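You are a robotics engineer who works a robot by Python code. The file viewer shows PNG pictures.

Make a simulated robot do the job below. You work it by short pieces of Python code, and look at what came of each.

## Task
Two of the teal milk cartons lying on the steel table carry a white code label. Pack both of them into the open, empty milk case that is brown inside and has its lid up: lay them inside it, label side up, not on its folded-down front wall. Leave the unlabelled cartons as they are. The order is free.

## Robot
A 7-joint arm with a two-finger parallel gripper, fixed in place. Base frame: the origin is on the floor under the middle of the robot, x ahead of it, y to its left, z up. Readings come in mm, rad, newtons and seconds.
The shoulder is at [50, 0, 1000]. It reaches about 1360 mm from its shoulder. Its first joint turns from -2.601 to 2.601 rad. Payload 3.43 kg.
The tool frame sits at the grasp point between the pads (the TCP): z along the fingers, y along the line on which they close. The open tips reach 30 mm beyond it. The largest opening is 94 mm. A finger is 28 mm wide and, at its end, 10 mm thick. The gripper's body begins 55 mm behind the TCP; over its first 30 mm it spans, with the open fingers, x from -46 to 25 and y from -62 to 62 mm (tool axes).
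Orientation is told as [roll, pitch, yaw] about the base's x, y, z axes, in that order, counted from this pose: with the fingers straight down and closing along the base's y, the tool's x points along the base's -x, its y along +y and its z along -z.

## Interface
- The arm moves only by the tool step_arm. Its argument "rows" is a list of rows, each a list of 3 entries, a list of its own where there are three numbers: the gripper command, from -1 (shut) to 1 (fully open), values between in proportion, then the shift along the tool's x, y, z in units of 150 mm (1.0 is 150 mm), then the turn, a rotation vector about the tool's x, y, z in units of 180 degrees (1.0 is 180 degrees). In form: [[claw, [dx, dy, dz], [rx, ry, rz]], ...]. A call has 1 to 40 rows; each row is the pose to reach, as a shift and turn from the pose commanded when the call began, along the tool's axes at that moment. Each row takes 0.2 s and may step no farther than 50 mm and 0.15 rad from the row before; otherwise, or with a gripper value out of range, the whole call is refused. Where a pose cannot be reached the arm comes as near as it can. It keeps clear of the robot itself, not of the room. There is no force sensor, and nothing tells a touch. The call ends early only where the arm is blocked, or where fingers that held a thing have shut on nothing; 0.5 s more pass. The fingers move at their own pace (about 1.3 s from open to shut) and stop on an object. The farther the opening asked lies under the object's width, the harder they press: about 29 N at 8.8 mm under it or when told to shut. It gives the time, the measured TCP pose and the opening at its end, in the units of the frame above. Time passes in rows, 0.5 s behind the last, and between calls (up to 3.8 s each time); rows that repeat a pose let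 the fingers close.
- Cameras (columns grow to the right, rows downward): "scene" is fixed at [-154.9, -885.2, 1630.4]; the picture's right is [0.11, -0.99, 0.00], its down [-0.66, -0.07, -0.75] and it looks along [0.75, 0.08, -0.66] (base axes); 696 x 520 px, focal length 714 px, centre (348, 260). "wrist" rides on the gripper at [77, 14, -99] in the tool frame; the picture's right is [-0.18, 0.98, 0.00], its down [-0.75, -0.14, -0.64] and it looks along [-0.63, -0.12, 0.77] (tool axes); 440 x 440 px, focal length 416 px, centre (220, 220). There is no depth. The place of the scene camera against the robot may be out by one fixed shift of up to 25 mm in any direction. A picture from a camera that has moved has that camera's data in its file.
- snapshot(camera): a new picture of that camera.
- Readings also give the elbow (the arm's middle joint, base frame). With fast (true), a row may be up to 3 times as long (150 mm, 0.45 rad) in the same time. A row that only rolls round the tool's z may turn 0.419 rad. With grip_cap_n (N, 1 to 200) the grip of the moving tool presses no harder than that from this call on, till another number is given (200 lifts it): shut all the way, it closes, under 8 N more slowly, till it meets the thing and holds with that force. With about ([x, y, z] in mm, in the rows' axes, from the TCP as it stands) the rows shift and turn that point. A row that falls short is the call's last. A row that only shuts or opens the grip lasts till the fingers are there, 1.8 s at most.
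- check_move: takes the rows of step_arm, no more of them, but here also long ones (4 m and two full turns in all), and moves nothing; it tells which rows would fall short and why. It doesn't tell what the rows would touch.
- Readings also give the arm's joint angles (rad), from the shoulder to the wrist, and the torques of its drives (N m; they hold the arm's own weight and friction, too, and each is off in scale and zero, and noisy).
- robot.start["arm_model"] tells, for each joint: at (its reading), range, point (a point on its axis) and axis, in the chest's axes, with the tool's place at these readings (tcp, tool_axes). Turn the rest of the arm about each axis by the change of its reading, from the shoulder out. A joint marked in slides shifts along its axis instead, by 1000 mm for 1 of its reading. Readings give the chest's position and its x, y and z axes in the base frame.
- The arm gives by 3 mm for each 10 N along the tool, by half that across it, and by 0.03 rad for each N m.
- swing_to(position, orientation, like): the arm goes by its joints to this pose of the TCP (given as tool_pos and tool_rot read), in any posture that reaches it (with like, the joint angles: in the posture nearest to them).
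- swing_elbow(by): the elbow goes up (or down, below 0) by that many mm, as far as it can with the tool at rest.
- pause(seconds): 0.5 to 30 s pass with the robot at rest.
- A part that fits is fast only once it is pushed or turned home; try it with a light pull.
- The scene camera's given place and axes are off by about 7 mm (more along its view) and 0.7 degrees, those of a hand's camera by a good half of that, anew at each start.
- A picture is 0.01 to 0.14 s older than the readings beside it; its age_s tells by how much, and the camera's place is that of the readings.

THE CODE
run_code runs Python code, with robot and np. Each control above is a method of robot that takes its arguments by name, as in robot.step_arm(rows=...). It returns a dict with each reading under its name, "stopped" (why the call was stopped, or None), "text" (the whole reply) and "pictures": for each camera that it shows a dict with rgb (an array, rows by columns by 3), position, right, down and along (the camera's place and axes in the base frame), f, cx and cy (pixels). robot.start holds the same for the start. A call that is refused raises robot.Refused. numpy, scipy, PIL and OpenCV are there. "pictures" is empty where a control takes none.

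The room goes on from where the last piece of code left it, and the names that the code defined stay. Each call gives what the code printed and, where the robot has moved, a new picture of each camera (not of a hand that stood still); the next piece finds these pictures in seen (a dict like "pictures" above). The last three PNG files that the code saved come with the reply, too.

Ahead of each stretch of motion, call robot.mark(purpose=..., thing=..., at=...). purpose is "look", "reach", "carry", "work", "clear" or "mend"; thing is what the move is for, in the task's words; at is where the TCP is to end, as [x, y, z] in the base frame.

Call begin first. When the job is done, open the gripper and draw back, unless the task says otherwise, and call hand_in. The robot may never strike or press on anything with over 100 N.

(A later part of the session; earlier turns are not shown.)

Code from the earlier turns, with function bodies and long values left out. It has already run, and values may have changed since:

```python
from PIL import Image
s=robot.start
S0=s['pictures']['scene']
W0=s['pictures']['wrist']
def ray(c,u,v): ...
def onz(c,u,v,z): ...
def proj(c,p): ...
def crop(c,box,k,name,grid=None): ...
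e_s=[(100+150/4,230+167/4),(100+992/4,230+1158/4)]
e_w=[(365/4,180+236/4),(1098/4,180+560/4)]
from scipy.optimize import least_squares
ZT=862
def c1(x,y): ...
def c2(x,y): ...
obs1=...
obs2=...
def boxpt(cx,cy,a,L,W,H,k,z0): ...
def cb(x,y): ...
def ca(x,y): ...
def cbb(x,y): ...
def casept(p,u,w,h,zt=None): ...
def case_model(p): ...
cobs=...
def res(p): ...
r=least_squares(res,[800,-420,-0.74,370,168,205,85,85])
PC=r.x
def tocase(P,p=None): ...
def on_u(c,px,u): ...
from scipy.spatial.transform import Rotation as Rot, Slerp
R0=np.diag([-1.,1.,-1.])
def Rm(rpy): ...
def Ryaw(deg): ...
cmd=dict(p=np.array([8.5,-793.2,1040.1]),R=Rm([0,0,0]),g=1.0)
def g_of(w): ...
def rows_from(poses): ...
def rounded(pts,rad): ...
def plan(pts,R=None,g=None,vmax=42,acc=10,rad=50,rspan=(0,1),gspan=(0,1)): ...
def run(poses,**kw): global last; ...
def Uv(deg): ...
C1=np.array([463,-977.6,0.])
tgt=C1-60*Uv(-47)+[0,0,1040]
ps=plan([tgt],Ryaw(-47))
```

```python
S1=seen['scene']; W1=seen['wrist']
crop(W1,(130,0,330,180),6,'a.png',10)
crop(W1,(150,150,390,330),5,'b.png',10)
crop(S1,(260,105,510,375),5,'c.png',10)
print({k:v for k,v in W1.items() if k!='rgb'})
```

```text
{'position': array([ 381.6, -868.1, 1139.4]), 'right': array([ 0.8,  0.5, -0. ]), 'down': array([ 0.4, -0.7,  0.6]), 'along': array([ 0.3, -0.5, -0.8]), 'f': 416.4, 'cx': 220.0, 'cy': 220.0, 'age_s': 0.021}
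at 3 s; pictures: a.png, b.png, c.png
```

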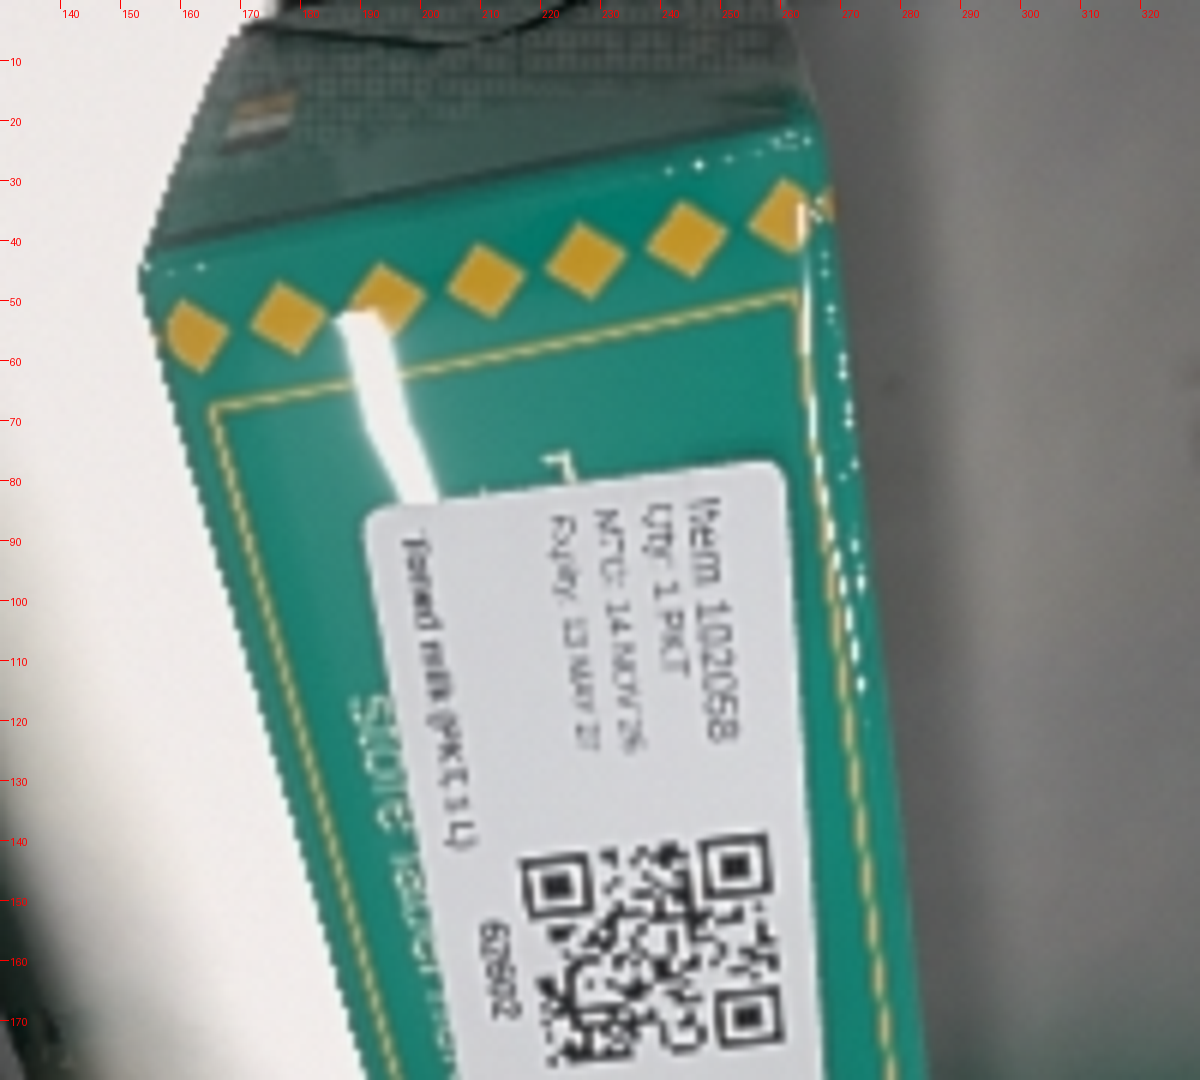

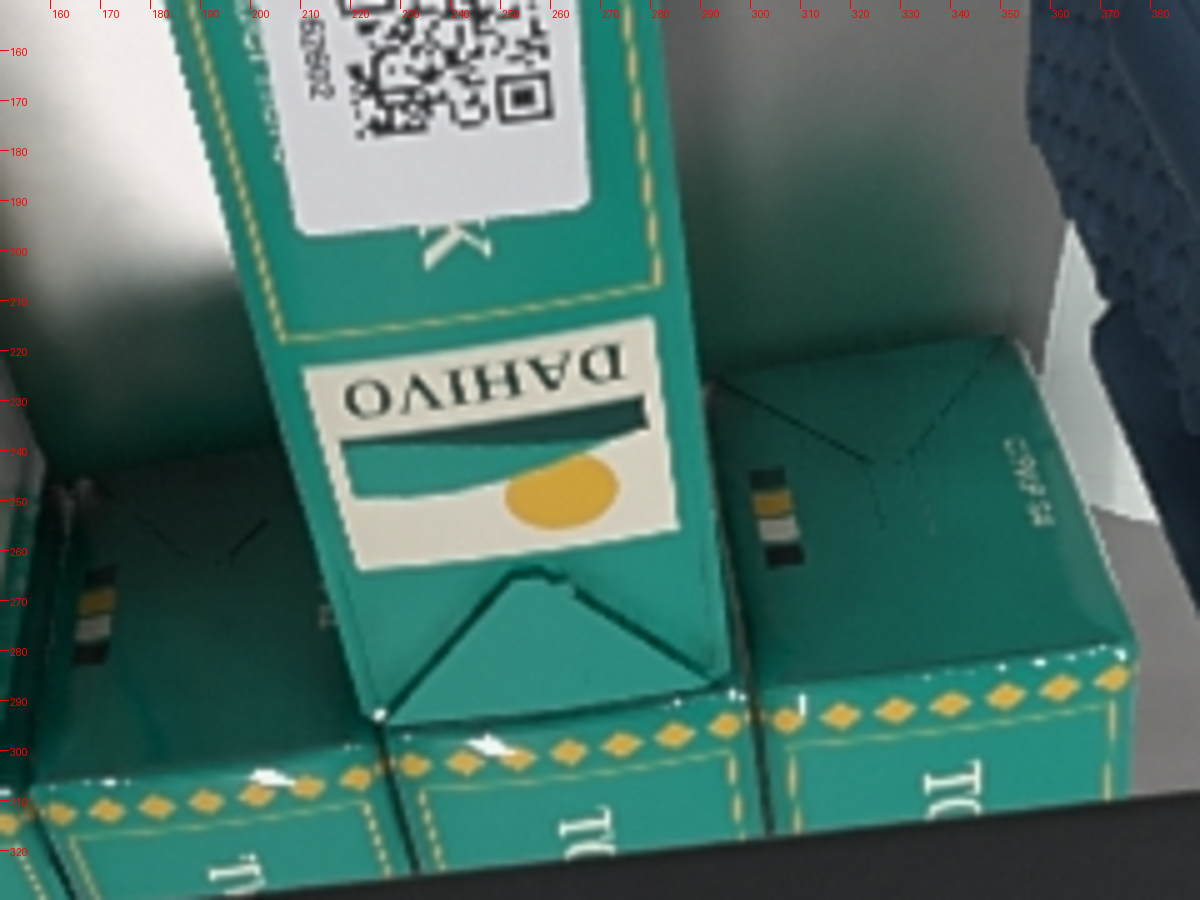

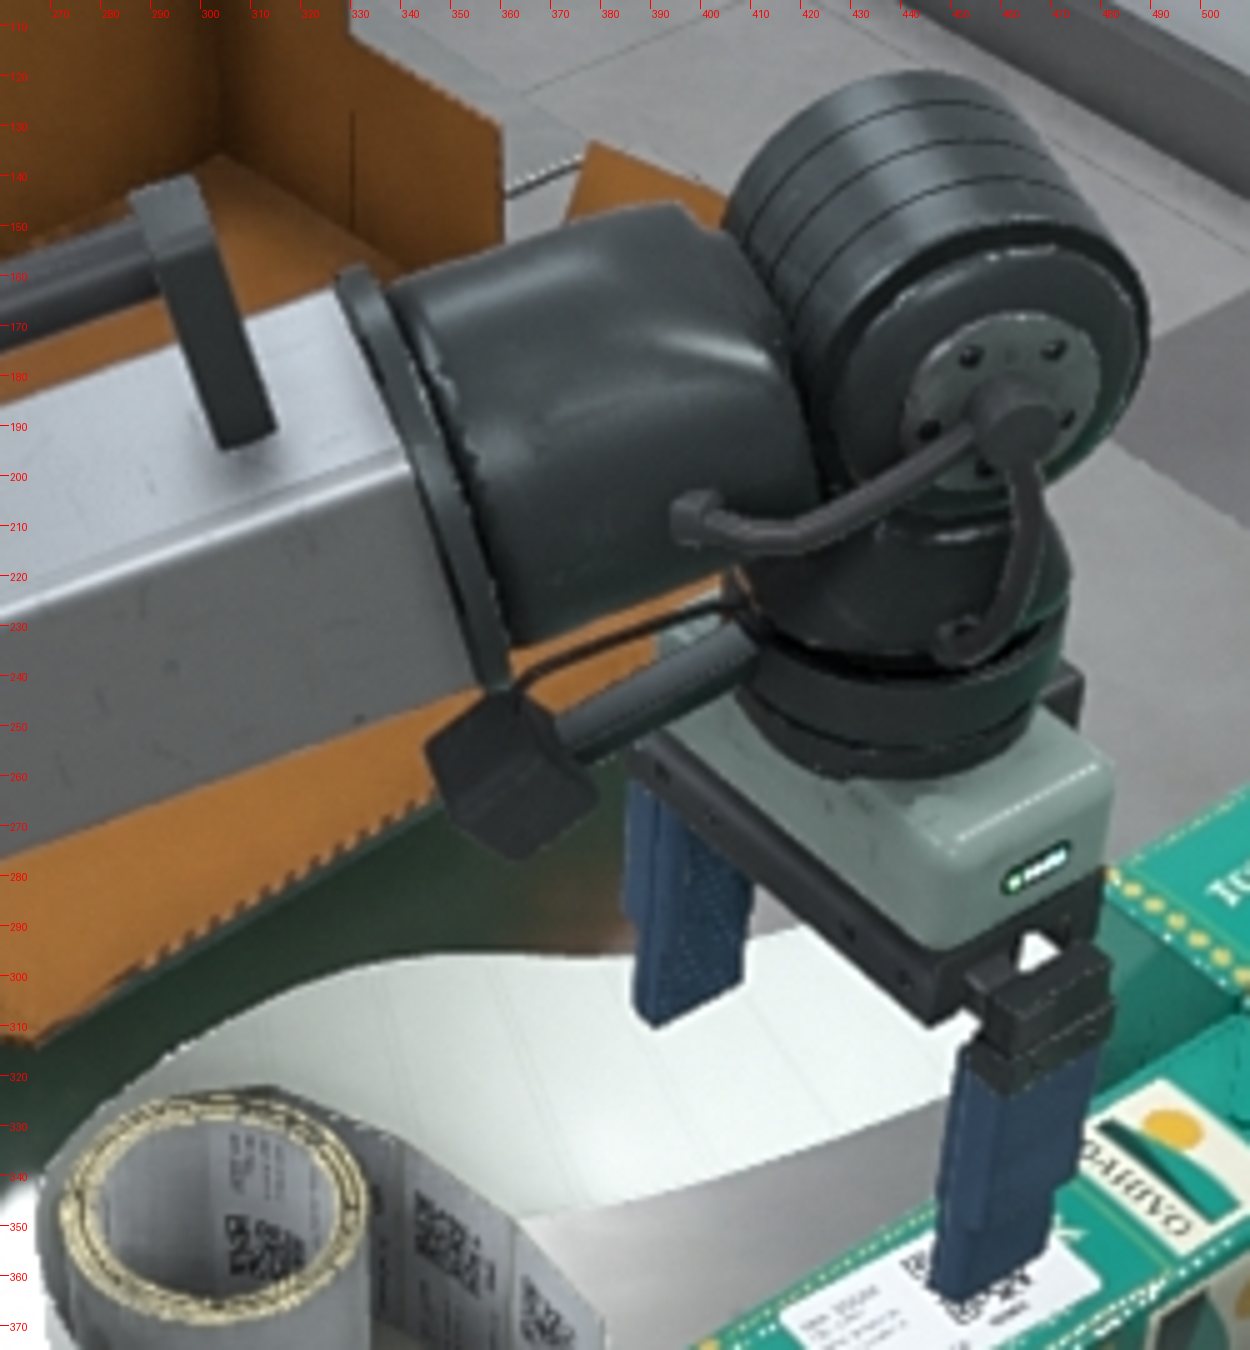

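```python
def wa(x,y): return (130+x/6,y/6)
def wb(x,y): return (150+x/5,150+y/5)
def sc(x,y): return (260+x/5,105+y/5)
T1=(np.array(last['tool_pos']),Rm(last['tool_rot'])); T0=(np.array(s['tool_pos']),Rm(s['tool_rot']))
feat=[(c1(596,272),wb(653,317)),(c1(751,180),wb(679,529)),(c1(940,330),wb(357,571)),(c1(784,428),wb(303,368)),
(c1(213,512),wa(783,459)),(c1(538,336),wb(592,207)),(c1(671,466),wb(297,238)),(c1(343,655),wa(361,508)),
(c1(148,585),wa(686,239)),(c1(212,646),wa(485,281)),(c1(277,710),wa(287,318)),
(c1(933,87),wb(676,731)),(c1(1000,135),wb(571,752)),(c1(1067,187),wb(466,760))]
def tri(obs):
    A=np.zeros((3,3)); b=np.zeros(3)
    for c,uv in obs:
        d=ray(c,*uv); M=np.eye(3)-np.outer(d,d); A+=M; b+=M@c['position']
    P=np.linalg.solve(A,b); return P,[proj(c,P)-np.array(uv) for c,uv in obs]
for a,b in feat: print(tri([(S0,a),(W1,b)]))
for q in ([14,47,30],[-14,47,30],[14,57,30],[14,-47,30],[14,-57,30],[-14,-57,30],[-14,-47,30],[0,0,-200],[77,14,-99]):
    P=T1[0]+T1[1]@np.array(q); print(q,(proj(S1,P)-[260,105])*5,proj(W1,P)*2)
```

```text
(array([ 492. , -978. ,  945.5]), [array([ 1.2, -1.9]), array([-1.2, -4.7])])
(array([  518.9, -1006.9,   943.8]), [array([ 0.5, -1. ]), array([-0.8, -2. ])])
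(array([  491. , -1041.5,   936.9]), [array([ 0.6, -1.2]), array([-0.8, -2.4])])
(array([  464.4, -1012.3,   937.6]), [array([ 1.4, -1.9]), array([-1.1, -4.6])])
(array([ 435.4, -914.7,  937.4]), [array([ 5.4, -2.5]), array([  3. , -16.3])])
(array([ 475.7, -967.9,  945.6]), [array([ 1.9, -2.3]), array([-1.2, -6.6])])
(array([ 451.3, -992. ,  941. ]), [array([ 2.1, -2.5]), array([-1.2, -6.9])])
(array([ 408.9, -938.2,  933.5]), [array([ 5.2, -2.8]), array([  1.3, -15.2])])
(array([ 420.4, -904.9,  933.1]), [array([ 6.2, -2.1]), array([  4.6, -18.7])])
(array([ 408.6, -916.3,  932.6]), [array([ 6. , -2.3]), array([  3.3, -18. ])])
(array([ 396.7, -927.8,  931.7]), [array([ 5.8, -2.5]), array([  2.3, -17.2])])
(array([  547.5, -1042.7,   941.6]), [array([-0. ,  0.2]), array([0.3, 0.4])])
(array([  537.3, -1054.9,   940.8]), [array([ 0.1, -0.2]), array([-0.1, -0.2])])
(array([  527. , -1067. ,   938.4]), [array([ 0.1, -0.1]), array([-0.1, -0.2])])
[14, 47, 30] [ 728.8 1055. ] [716.5 195.2]
[-14, 47, 30] [ 816.7 1006.1] [712.3 338.8]
[14, 57, 30] [ 702.2 1031.1] [780.1 184.4]
[14, -47, 30] [ 998.  1297.1] [168.3 288.3]
[14, -57, 30] [1028.9 1324.9] [114.8 297.4]
[-14, -57, 30] [1118.9 1268. ] [175.3 419.6]
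[-14, -47, 30] [1087.8 1241.1] [223.5 412.3]
[0, 0, -200] [1010.9  329.6] [  407.7 -3370.5]
[77, 14, -99] [632.3 838.4] [6787.3  524.6]
at 3 s; pictures: none, as the robot has not moved
```

```python
crop(S1,(375,225,495,375),8,'a.png',10)
crop(W1,(0,80,440,360),3,'b.png',20)
crop(W0,(130,0,440,320),4,'c.png',20)
```

```text
at 3 s; pictures: a.png, b.png, c.png
```

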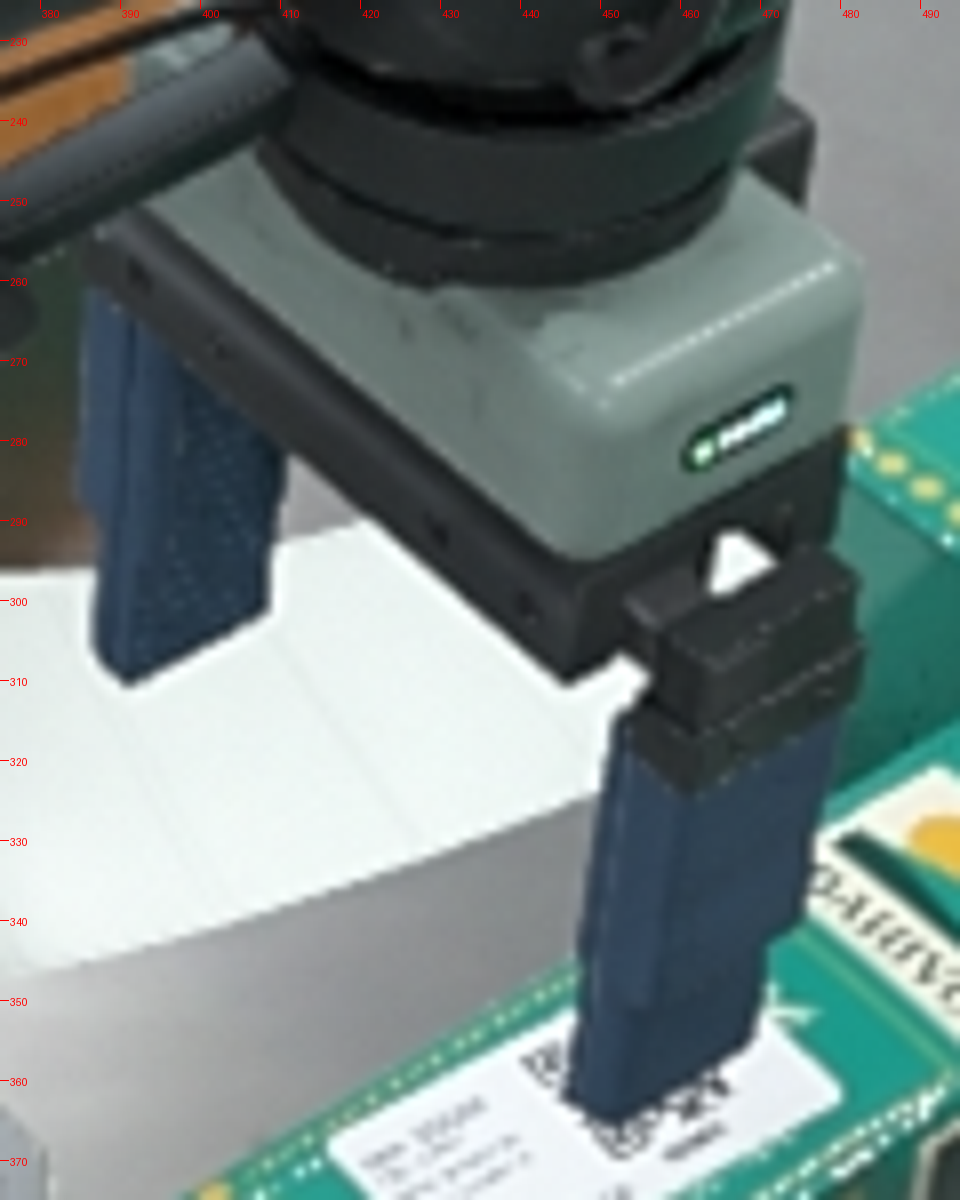

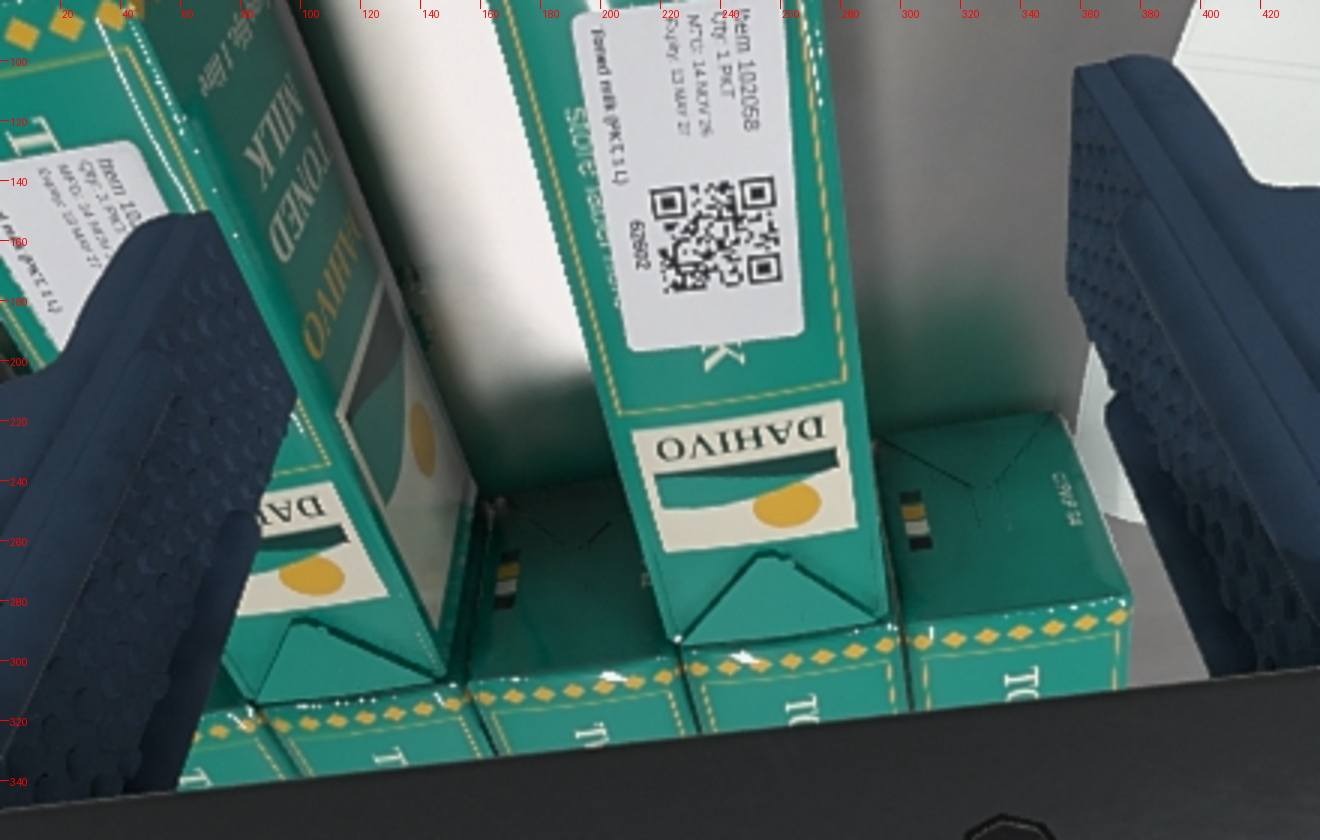

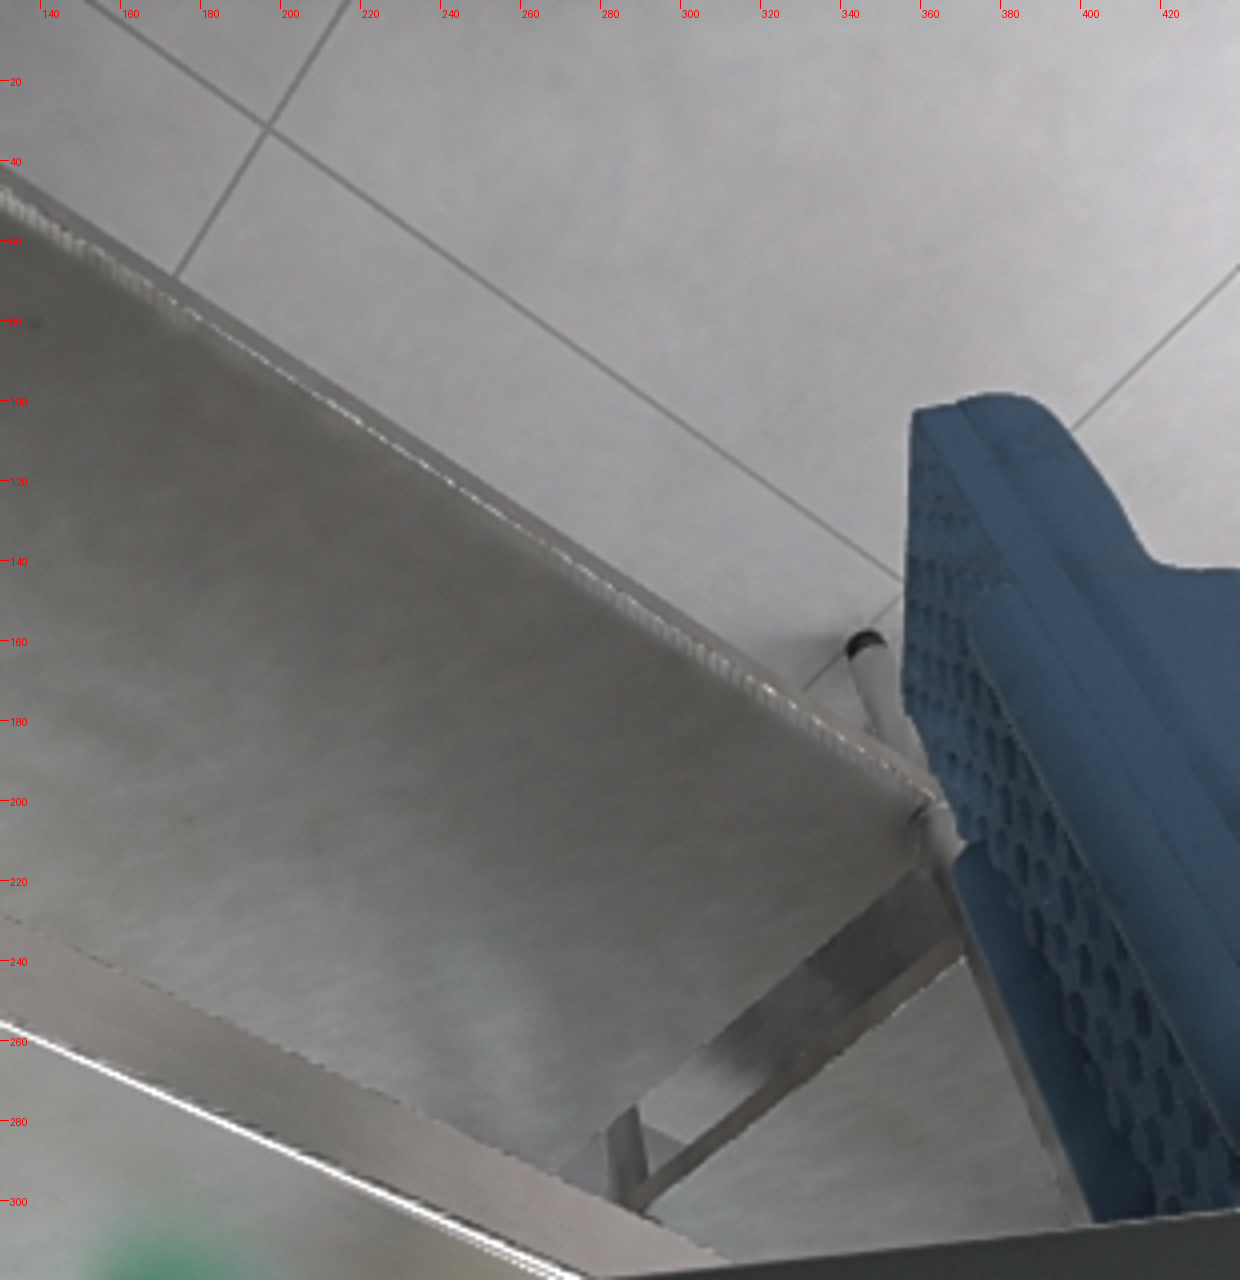

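```python
def adj(c,d):
    # d: shift (right,down,along) and rotvec in camera axes
    M=np.c_[c['right'],c['down'],c['along']]
    M2=M@Rot.from_rotvec(d[3:6]).as_matrix()
    o=dict(c); o.update(position=c['position']+M@d[:3],right=M2[:,0],down=M2[:,1],along=M2[:,2]); return o
def w3(x,y): return (x/3,80+y/3)
def s8(x,y): return (375+x/8,225+y/8)
top=[[('S',S0,a),('W',W1,b)] for a,b in feat]
top+=[[('S',S0,c2(640,299)),('W',W1,w3(331,481))],[('S',S0,c2(800,189)),('W',W1,w3(388,596))],[('S',S0,c2(188,667)),('W',W1,w3(66,24))],[('S',S0,c2(226,703)),('W',W1,w3(23,34))],[('S',S0,c2(281,585)),('W',W1,w3(133,139))]]
free=[]  # free points
floor=[[('S',S0,(100+495/4,230+1125/4)),('W',W0,(130+865/4,645/4))]]
tips=[('W',W1,T1,(1,47,30),(130+913/4,410/4)),('W',W1,T1,(-1,47,30),(130+903/4,700/4)),('W',W1,T1,(1,-47,30),w3(211,212)),('W',W1,T1,(-1,-47,30),w3(297,390)),
('S',S1,T1,(1,47,30),s8(130,688)),('S',S1,T1,(-1,47,30),s8(271,609)),('S',S1,T1,(1,-47,30),s8(566,1098))]
def ba_res(x,verbose=False):
    dS=x[:6]; dW=x[6:12]; ztop=x[12]; zt=x[13]; hw=x[14]; tz=x[15]
    A=lambda k,c: adj(c,dS if k=='S' else dW)
    out={}
    r=[]
    for f in top:
        # point from the last view on the plane, residual in the others
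        k,c,uv=f[-1]; P=onz(A(k,c),*uv,ztop)
        for k,c,uv in f[:-1]: r+=list((proj(A(k,c),P)-uv)/(0.6 if k=='S' else 1.5))
    out['top']=r; r=[]
    for f in floor:
        k,c,uv=f[-1]; P=onz(A(k,c),*uv,0)
        for k,c,uv in f[:-1]: r+=list((proj(A(k,c),P)-uv)/2)
    out['floor']=r; r=[]
    for f in free:
        P,e=tri([(A(k,c),uv) for k,c,uv in f]); r+=list(np.concatenate(e)/1.2)
    out['free']=r; r=[]
    for k,c,T,q,uv in tips:
        P=T[0]+T[1]@np.array([q[0]*hw,q[1],q[2]+tz]); r+=list((proj(A(k,c),P)-uv)/1.2)
    out['tips']=r
    a=[onz(A('S',S0),*p,zt-1) for p in e_s]; b=[onz(A('W',W0),*p,zt-1) for p in e_w]
    d=a[1]-a[0]; d/=np.linalg.norm(d); n=np.array([-d[1],d[0],0])
    out['edge']=[(q-a[0])@n/2 for q in b]
    out['prior']=list(dS[:3]/[14,14,16])+list(dS[3:]/0.009)+list(dW[:3]/[3,3,5])+list(dW[3:]/0.006)+[(ztop-zt-75.5)/1.5,(hw-14)/0.7,tz/1]
    if verbose:
        for k,v in out.items(): print(k,np.array(v))
    return np.concatenate([np.array(v,float) for v in out.values()])
r=least_squares(ba_res,np.r_[np.zeros(12),937,862,14,0],x_scale=[1,1,1,.001,.001,.001]*2+[1,1,1,1]); X=r.x
ba_res(X,True)
print(X[:3],np.degrees(X[3:6]),X[6:9],np.degrees(X[9:12]),X[12:])
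print('sd',np.sqrt(np.diag(np.linalg.inv(r.jac.T@r.jac))))
Sa=adj(S0,X[:6]); Wa=adj(W1,X[6:12]); ZT=X[13]
for o in (obs1,obs2):
    r=least_squares(lambda p:np.concatenate([proj(Sa,boxpt(*p,k,ZT))-np.array(uv) for k,uv in o.items()]),[400,-1000,-0.8,200,60,80])
    print(r.x,np.degrees(r.x[2]),r.fun)
cw=[onz(Wa,*p,X[12]-1) for p in (wa(133,255),wa(822,115),wb(735,686),wb(363,730))]
print(cw,np.mean(cw,axis=0)); d=cw[2]+cw[3]-cw[0]-cw[1]; print(np.degrees(np.arctan2(d[1],d[0])),np.linalg.norm(d)/2,np.linalg.norm(cw[0]-cw[1]),np.linalg.norm(cw[2]-cw[3]))
def res(p):
    m=case_model(p); return np.concatenate([proj(Sa,casept(p,*m[k]))-np.array(v) for k,v in cobs.items()])
r=least_squares(res,[800,-420,-0.74,370,168,205,85,85]); PC=r.x
print(PC,np.degrees(PC[2]),r.fun); print(tocase([50,0,1000]))
```

```text
top [-0.6 -0.3 -0.5 -0.8 -1.2 -0.2 -1.2  0.2  0.3 -0.1  0.3  0.3  1.6  1.3
  0.2 -0.4  0.3 -0.3  0.4 -0.1  0.3 -0.  -0.2  0.2  1.5 -0.   0.5  0.6
 -0.6 -0.1 -1.2 -0.5  0.2  0.1  0.3 -0.   0.9  0.7]
floor [ 0.1 -0.3]
free []
tips [-0.7  0.1 -0.5 -0.8  0.2 -0.3  0.7  1.2 -0.4 -0.2 -0.5  0.2 -1.1 -1.5]
edge [-0.1 -0.8]
prior [ 1.2  0.2  1.1 -0.6  0.3 -0.8  0.8 -1.3  1.2 -1.5  0.  -0.3  0.5 -0.8
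 -0.5]
[16.9  2.3 17.7] [-0.3  0.1 -0.4] [ 2.5 -3.8  6.2] [-0.5  0.  -0.1] [912.9 836.7  13.4  -0.5]
sd [3.4 3.2 4.1 0.  0.  0.  0.6 0.8 0.9 0.  0.  0.  1.7 1.9 0.2 1. ]
[ 480.3 -998.2   -0.8  203.4   58.2   76.2] -46.60019462511869 [ 0.1  0.9  0.9 -0.5  0.6 -0.3 -0.1  0.3  0.4  0.3 -0.3 -1.3 -1.7  0.6]
[  392.3 -1083.3    -0.8   202.4    58.     76.9] -46.93958108235339 [-0.1  1.1  1.2 -0.2  0.4 -0.5  0.5  0.4  0.3 -0.1 -0.8 -1.3 -1.7  0.6]
[array([ 390.9, -943.3,  911.9]), array([ 433.8, -903.2,  911.9]), array([  572.8, -1051.5,   911.9]), array([  528.3, -1092.5,   911.9])] [ 481.5 -997.6  911.9]
-47.10958668118425 203.08048241676582 58.71123492668898 60.54367551138278
[ 816.6 -435.7   -0.7  368.5  167.5  207.    92.1   83.8] -42.18500109708377 [ 0.7  0.4  0.1 -1.3  1.5  0.5 -1.4 -1.9 -0.1  0.5 -0.8 -1.1 -0.3  2.1
 -0.1 -0.3 -1.4  0.1  0.3  0.4  0.4  0.5  0.6 -2.   0.1  1.2  0.4  1. ]
[-860.6  191.9  163.3]
at 3 s; pictures: none, as the robot has not moved
```

```python
from PIL import ImageDraw
def overlay(c,segs,name,box=None,k=2):
    box=box or (0,0,c['rgb'].shape[1],c['rgb'].shape[0])
    im=Image.fromarray(c['rgb'].astype('uint8')).crop(box).resize(((box[2]-box[0])*k,(box[3]-box[1])*k),Image.BICUBIC); d=ImageDraw.Draw(im)
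    for pts,col in segs:
        d.line([tuple((proj(c,p)-box[:2])*k) for p in pts],fill=col)
    im.save(name)
S1a=adj(S1,X[:6])
sh=np.array([50,0,1000.]); wr=T1[0]+T1[1]@np.array([0,0,-200.]); ax=(wr-sh)/np.linalg.norm(wr-sh); lf=np.cross([0,0,1],ax); lf/=np.linalg.norm(lf); up=np.cross(ax,lf)
def plane_off(px):
    d=ray(S1a,*px); n=np.cross(d,ax); n/=np.linalg.norm(n); return n@lf,n@up,n@(S1a['position']-wr)
E=[plane_off(sc(0,402)),plane_off(sc(0,617)),plane_off(sc(0,858))]; print(E)
A=np.array([[E[0][0],E[0][1]],[-E[1][0],E[1][1]],[-E[2][0],-E[2][1]]]); print(np.linalg.lstsq(A,[e[2] for e in E],rcond=None))
print('roll housing',plane_off(sc(560,225)),plane_off(sc(600,618)),'plate',plane_off(sc(350,268)),plane_off(sc(500,690)))
segs=[([wr-ax*600,wr],'red'),([wr,T1[0]],'red'),([wr-lf*45,wr+lf*45],'red')]
cp=T1[0]+T1[1]@np.array([77,14,-99.]); segs.append(([cp,cp+T1[1][:,0]*30],'yellow')); segs.append(([cp,cp-T1[1][:,2]*30],'cyan'))
for zz in (-55,-85): segs.append(([T1[0]+T1[1]@np.array([a,b,zz]) for a,b in ((25,62),(25,-62),(-46,-62),(-46,62),(25,62))],'yellow'))
overlay(S1a,segs,'a.png',(200,100,520,380),4)
```

```text
[(np.float64(-0.5905782624338992), np.float64(-0.8069803689932961), np.float64(-38.22126838747721)), (np.float64(-0.6346360132044725), np.float64(-0.7728111869945545), np.float64(-1.1824031141100693)), (np.float64(-0.6820223129256064), np.float64(-0.7313313644796086), np.float64(40.653741270040456))]
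(array([30.3, 26.3]), array([1.4]), np.int32(2), array([1.4, 1. ]))
roll housing (np.float64(-0.5955488791790879), np.float64(-0.8033190726657323), np.float64(-34.12439669405506)) (np.float64(-0.6779114077948546), np.float64(-0.7351436071827041), np.float64(36.933980730356694)) plate (np.float64(-0.5887929631856593), np.float64(-0.8082838897955659), np.float64(-39.687879274547065)) (np.float64(-0.6847725458221134), np.float64(-0.7287568596509411), np.float64(43.15247333787471))
at 3 s; pictures: a.png
```

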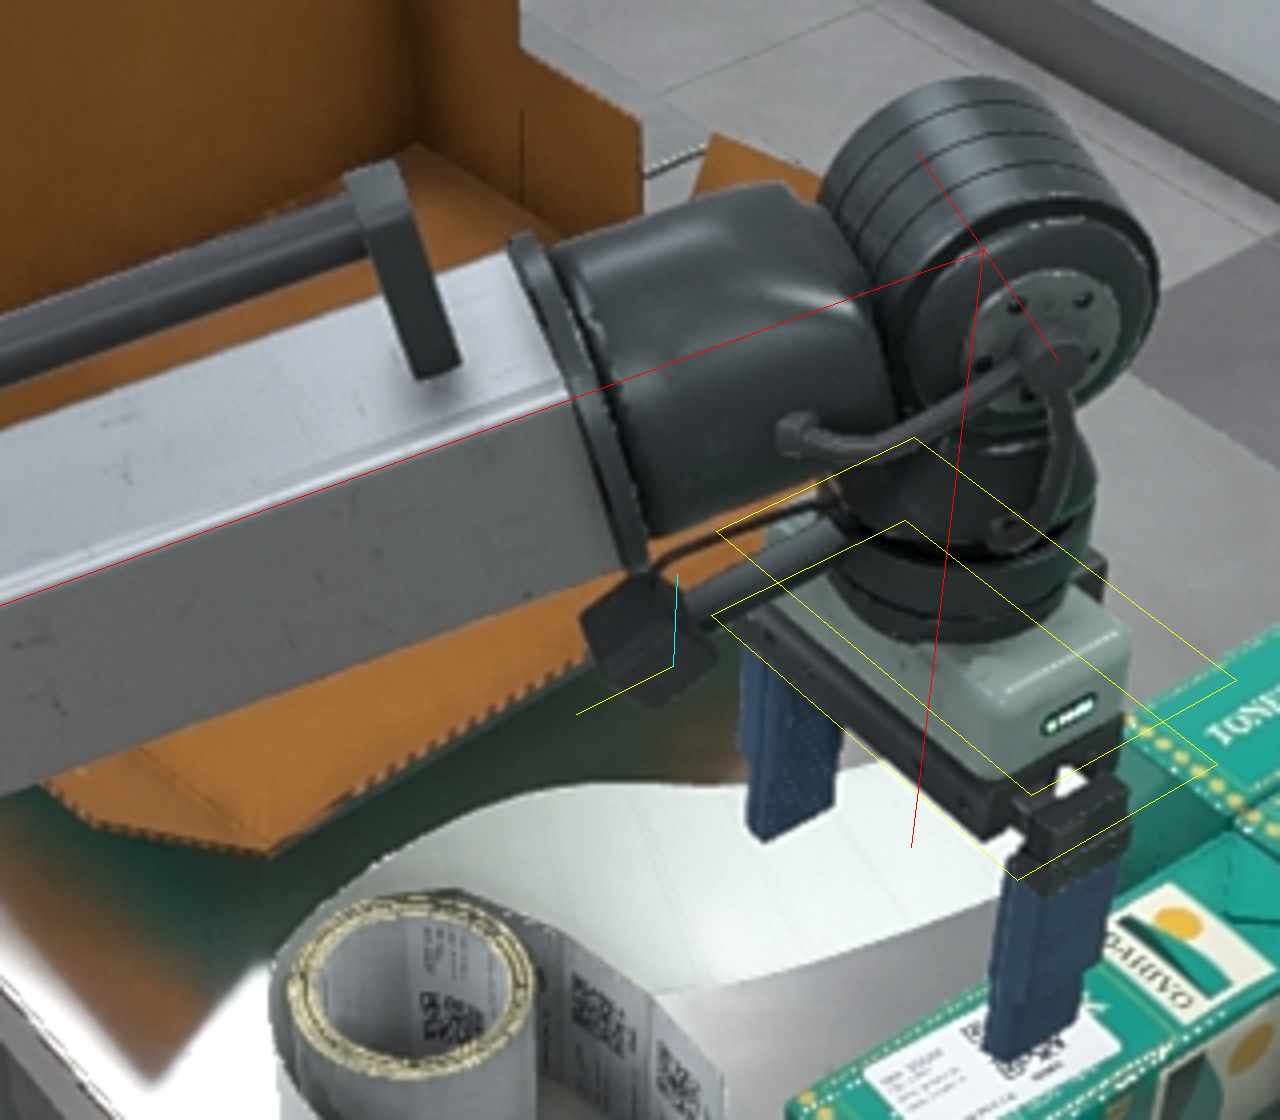

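```python
G1=np.array([480.0,-998.0,901.])
ps=plan([G1+[0,0,80],G1],Ryaw(-46.8),rad=45)
print(len(ps))
robot.mark(purpose='reach',thing='labelled milk carton nearer the case',at=G1.tolist())
run(ps)
```

```text
8
clock: 5.3
tool_pos: [479.9, -998.4, 901.1]
tool_rot: [-0.004, -0.001, -0.817]
gripper_width: 93.8
joint angles: [1.162, 1.663, 0.286, 0.304, -0.003, -1.66, -0.347]
joint torques: [-3.44, 35.55, 6.96, 3.67, -0.11, 0.3, 0.2]
elbow: [441.7, -905.7, 1093.1]
joints allow a turn about the tool's z of: [3.316, -2.618]
chest position: [0.7, 0.7, 999.4]
chest axes: [[1.0, 0.0, 0.0], [0.0, 1.0, 0.0], [0.0, 0.0, 1.0]]
stopped: None  cmd [ 480. -998.  901.]
at 5 s; pictures: scene, wrist
```

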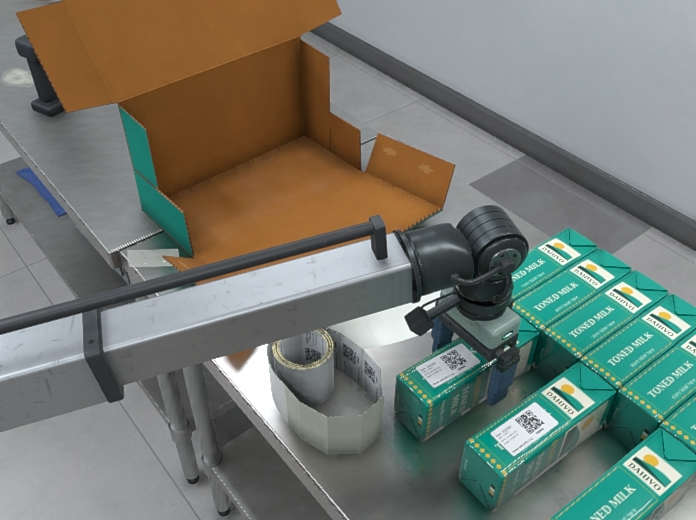

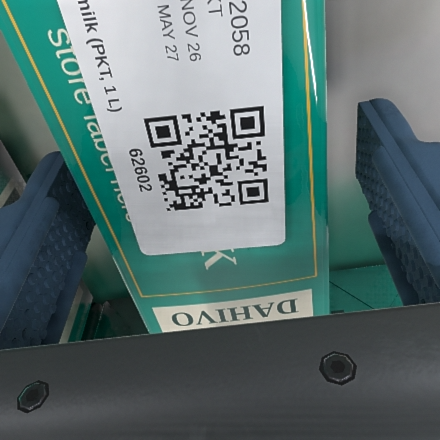

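```python
S2=seen['scene']; W2=seen['wrist']; T2=(np.array(last['tool_pos']),Rm(last['tool_rot']))
W2a=adj(W2,X[6:12])
pairs=[(wa(557,886),(162,131.5)),(wa(737,866),(247.5,122)),(wa(748,1016),(253,191)),(wb(659,286),(317,277)),(wb(283,341),(142,296.5)),(wb(653,317),(312,288.5)),(wb(303,368),(152,307))]
for a,b in pairs:
    P,e=tri([(Wa,a),(W2a,b)]); print(P,e,T2[1].T@(P-T2[0]))
for px in ((327,100),(329,280),(77,190),(141,320)):
    print(T2[1].T@(onz(W2a,*px,910)-T2[0]))
```

```text
[ 453.9 -975.3  912.4] [array([ 0. , -0.2]), array([-0.1,  0.4])] [ 34.6  -3.1 -11.4]
[ 466.5 -961.8  916.7] [array([ 0.4, -0.1]), array([-1.2,  0.3])] [ 35.9  15.2 -15.7]
[ 479.6 -977.8  912. ] [array([0.5, 0. ]), array([-1.3, -0. ])] [ 15.2  13.8 -11. ]
[ 511.  -991.2  914.6] [array([ 0.6, -0.3]), array([-1.3,  0.6])] [-16.   27.6 -13.6]
[  474.7 -1028.6   911.7] [array([0.2, 0.2]), array([-0.5, -0.4])] [-18.5 -24.5 -10.5]
[ 514.5 -996.8  913.1] [array([ 0.5, -0.2]), array([-1. ,  0.4])] [-22.5  26.2 -12.1]
[  479.4 -1030.9   912.3] [array([0.2, 0.1]), array([-0.5, -0.3])] [-23.3 -22.7 -11.1]
[34.4 32.4 -9.1]
[-23.1  32.   -9. ]
[ 21.7 -28.7  -8.8]
[-32.3 -29.2  -8.8]
at 5 s; pictures: none, as the robot has not moved
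```

```python
robot.mark(purpose='reach',thing='labelled milk carton nearer the case',at=G1.tolist())
run([(cmd['p'],cmd['R'],-1.0)])
if 50<last['gripper_width']<66:
    PA=casept(PC,125,66,67)
    robot.mark(purpose='carry',thing='first labelled milk carton into the open milk case',at=PA.round(1).tolist())
    U=Uv(-46.8); V=Uv(43.2)
    run(plan([G1-5*U+[0,0,100],G1-5*U+25*V+[0,0,120]],rad=25,acc=8,vmax=36))
```

```text
clock: 6.8
tool_pos: [480.2, -998.1, 901.2]
tool_rot: [-0.004, -0.001, -0.817]
gripper_width: 64.9
joint angles: [1.162, 1.663, 0.286, 0.304, -0.002, -1.662, -0.347]
joint torques: [-0.04, 35.28, 9.02, 5.18, -0.76, 0.65, 0.18]
elbow: [441.7, -905.7, 1093.1]
joints allow a turn about the tool's z of: [3.316, -2.618]
chest position: [0.8, 0.8, 999.4]
chest axes: [[1.0, 0.0, -0.0001], [0.0, 1.0, -0.0001], [0.0001, 0.0001, 1.0]]
stopped: None  cmd [ 480. -998.  901.]
clock: 8.9
tool_pos: [495.7, -976.0, 1021.6]
tool_rot: [-0.004, -0.001, -0.817]
gripper_width: 64.9
joint angles: [1.143, 1.775, 0.29, 0.305, -0.002, -1.772, -0.328]
joint torques: [-3.5, 44.93, 13.96, 8.73, -0.09, 0.25, 0.22]
elbow: [455.3, -888.3, 1201.1]
joints allow a turn about the tool's z of: [3.316, -2.618]
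chest position: [0.9, 0.4, 999.4]
chest axes: [[1.0, 0.0, -0.0002], [0.0, 1.0, 0.0003], [0.0002, -0.0003, 1.0]]
stopped: None  cmd [ 494.8 -977.2 1021. ]
at 9 s; pictures: scene, wrist
```

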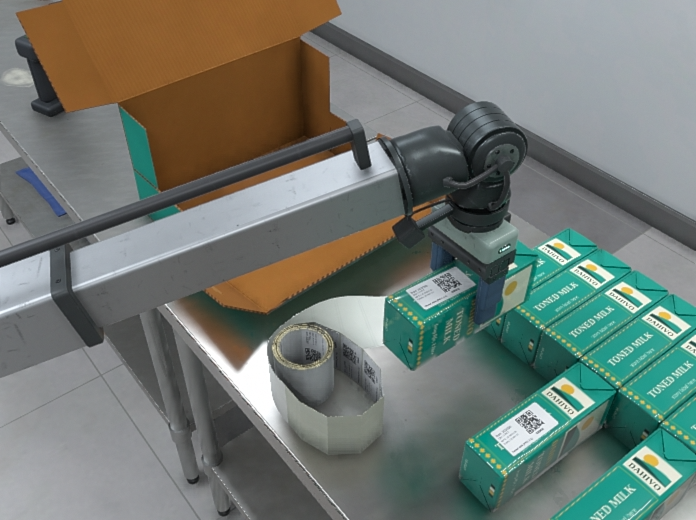

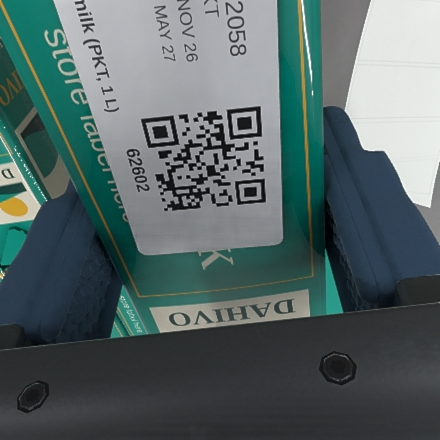

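```python
S3=seen['scene']; W3=seen['wrist']; T3=(np.array(last['tool_pos']),Rm(last['tool_rot']))
robot.mark(purpose='carry',thing='first labelled milk carton into the open milk case',at=casept(PC,125,62,67).round(1).tolist())
p1=casept(PC,132,200,1021-ZT); p2=casept(PC,130,80,990-ZT)
ps=plan([p1,p2],Ryaw(np.degrees(PC[2])),rad=80,acc=8,vmax=42)
print(len(ps),p2,robot.check_move(rows=rows_from(ps))['text'])
run(ps)
```

```text
18 [ 859.2 -582.3  990. ] every row is in reach
clock: 12.9
tool_pos: [859.0, -580.5, 989.7]
tool_rot: [0.002, -0.005, -0.736]
gripper_width: 64.9
joint angles: [0.621, 1.759, 0.25, 0.264, 0.002, -1.754, 0.113]
joint torques: [-2.61, 43.11, 13.2, 7.65, -0.14, 0.22, 0.24]
elbow: [777.0, -523.9, 1170.7]
joints allow a turn about the tool's z of: [2.793, -2.967]
chest position: [0.9, 0.5, 999.4]
chest axes: [[1.0, 0.0, -0.0003], [0.0, 1.0, 0.0002], [0.0003, -0.0002, 1.0]]
stopped: None  cmd [ 859.2 -582.3  990. ]
at 13 s; pictures: scene, wrist
```

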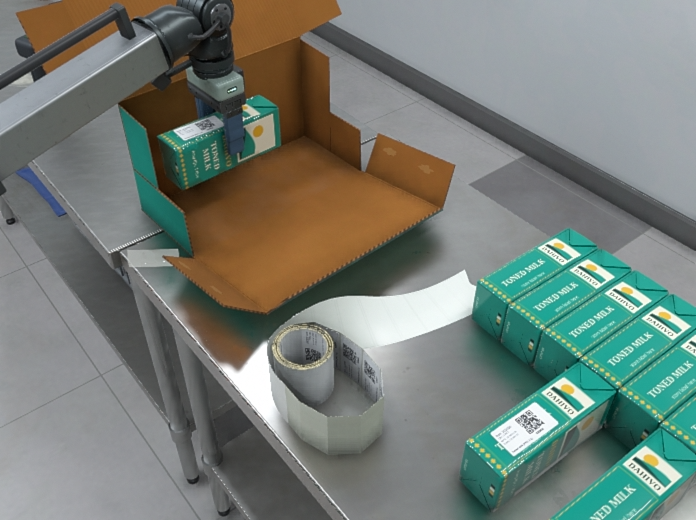

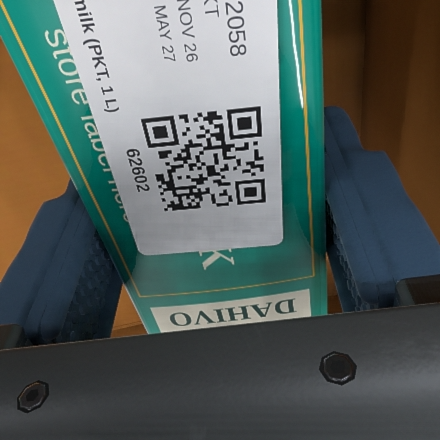

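```python
S4=seen['scene']; W4=seen['wrist']; T4=(np.array(last['tool_pos']),Rm(last['tool_rot']))
S4a=adj(S4,X[:6]); W4a=adj(W4,X[6:12])
def case_segs():
    L,D,H,hl,wf=PC[3:8]; f=lambda *a: casept(PC,*a)
    sg=[([f(0,0,3),f(L/2,0,3),f(L,0,3),f(L,D,3),f(L/2,D,3),f(0,D,3),f(0,0,3)],'red')]
    for u in (0,L): sg.append(([f(u,0,0),f(u,0,H),f(u,wf,H),f(u,wf,hl),f(u,D,hl),f(u,D,0)],'yellow'))
    return sg
def dense(c,segs):
    out=[]
    for pts,col in segs:
        for a,b in zip(pts[:-1],pts[1:]):
            q=[a+(b-a)*t for t in np.linspace(0,1,30)]; q=[p for p in q if (p-c['position'])@c['along']>20]
            if len(q)>1: out.append((q,col))
    return out
def held_segs(T):
    f=lambda *a: T[0]+T[1]@np.array(a,float)
    return [([f(100.5,30,z),f(100.5,-30,z),f(-102.5,-30,z),f(-102.5,30,z),f(100.5,30,z)],'cyan') for z in (-11.5,64)]+[([f(23,52,-55),f(23,-52,-55),f(-23,-52,-55)],'magenta')]
overlay(S4a,dense(S4a,case_segs()+held_segs(T4)),'a.png',(100,0,380,270),5)
We=dict(W4a); We['rgb']=(255*(W4['rgb']/255.)**0.6)
overlay(We,dense(W4a,case_segs()),'b.png',None,3)
crop(S4,(145,55,295,200),8,'c.png',10)
```

```text
at 13 s; pictures: a.png, b.png, c.png
```

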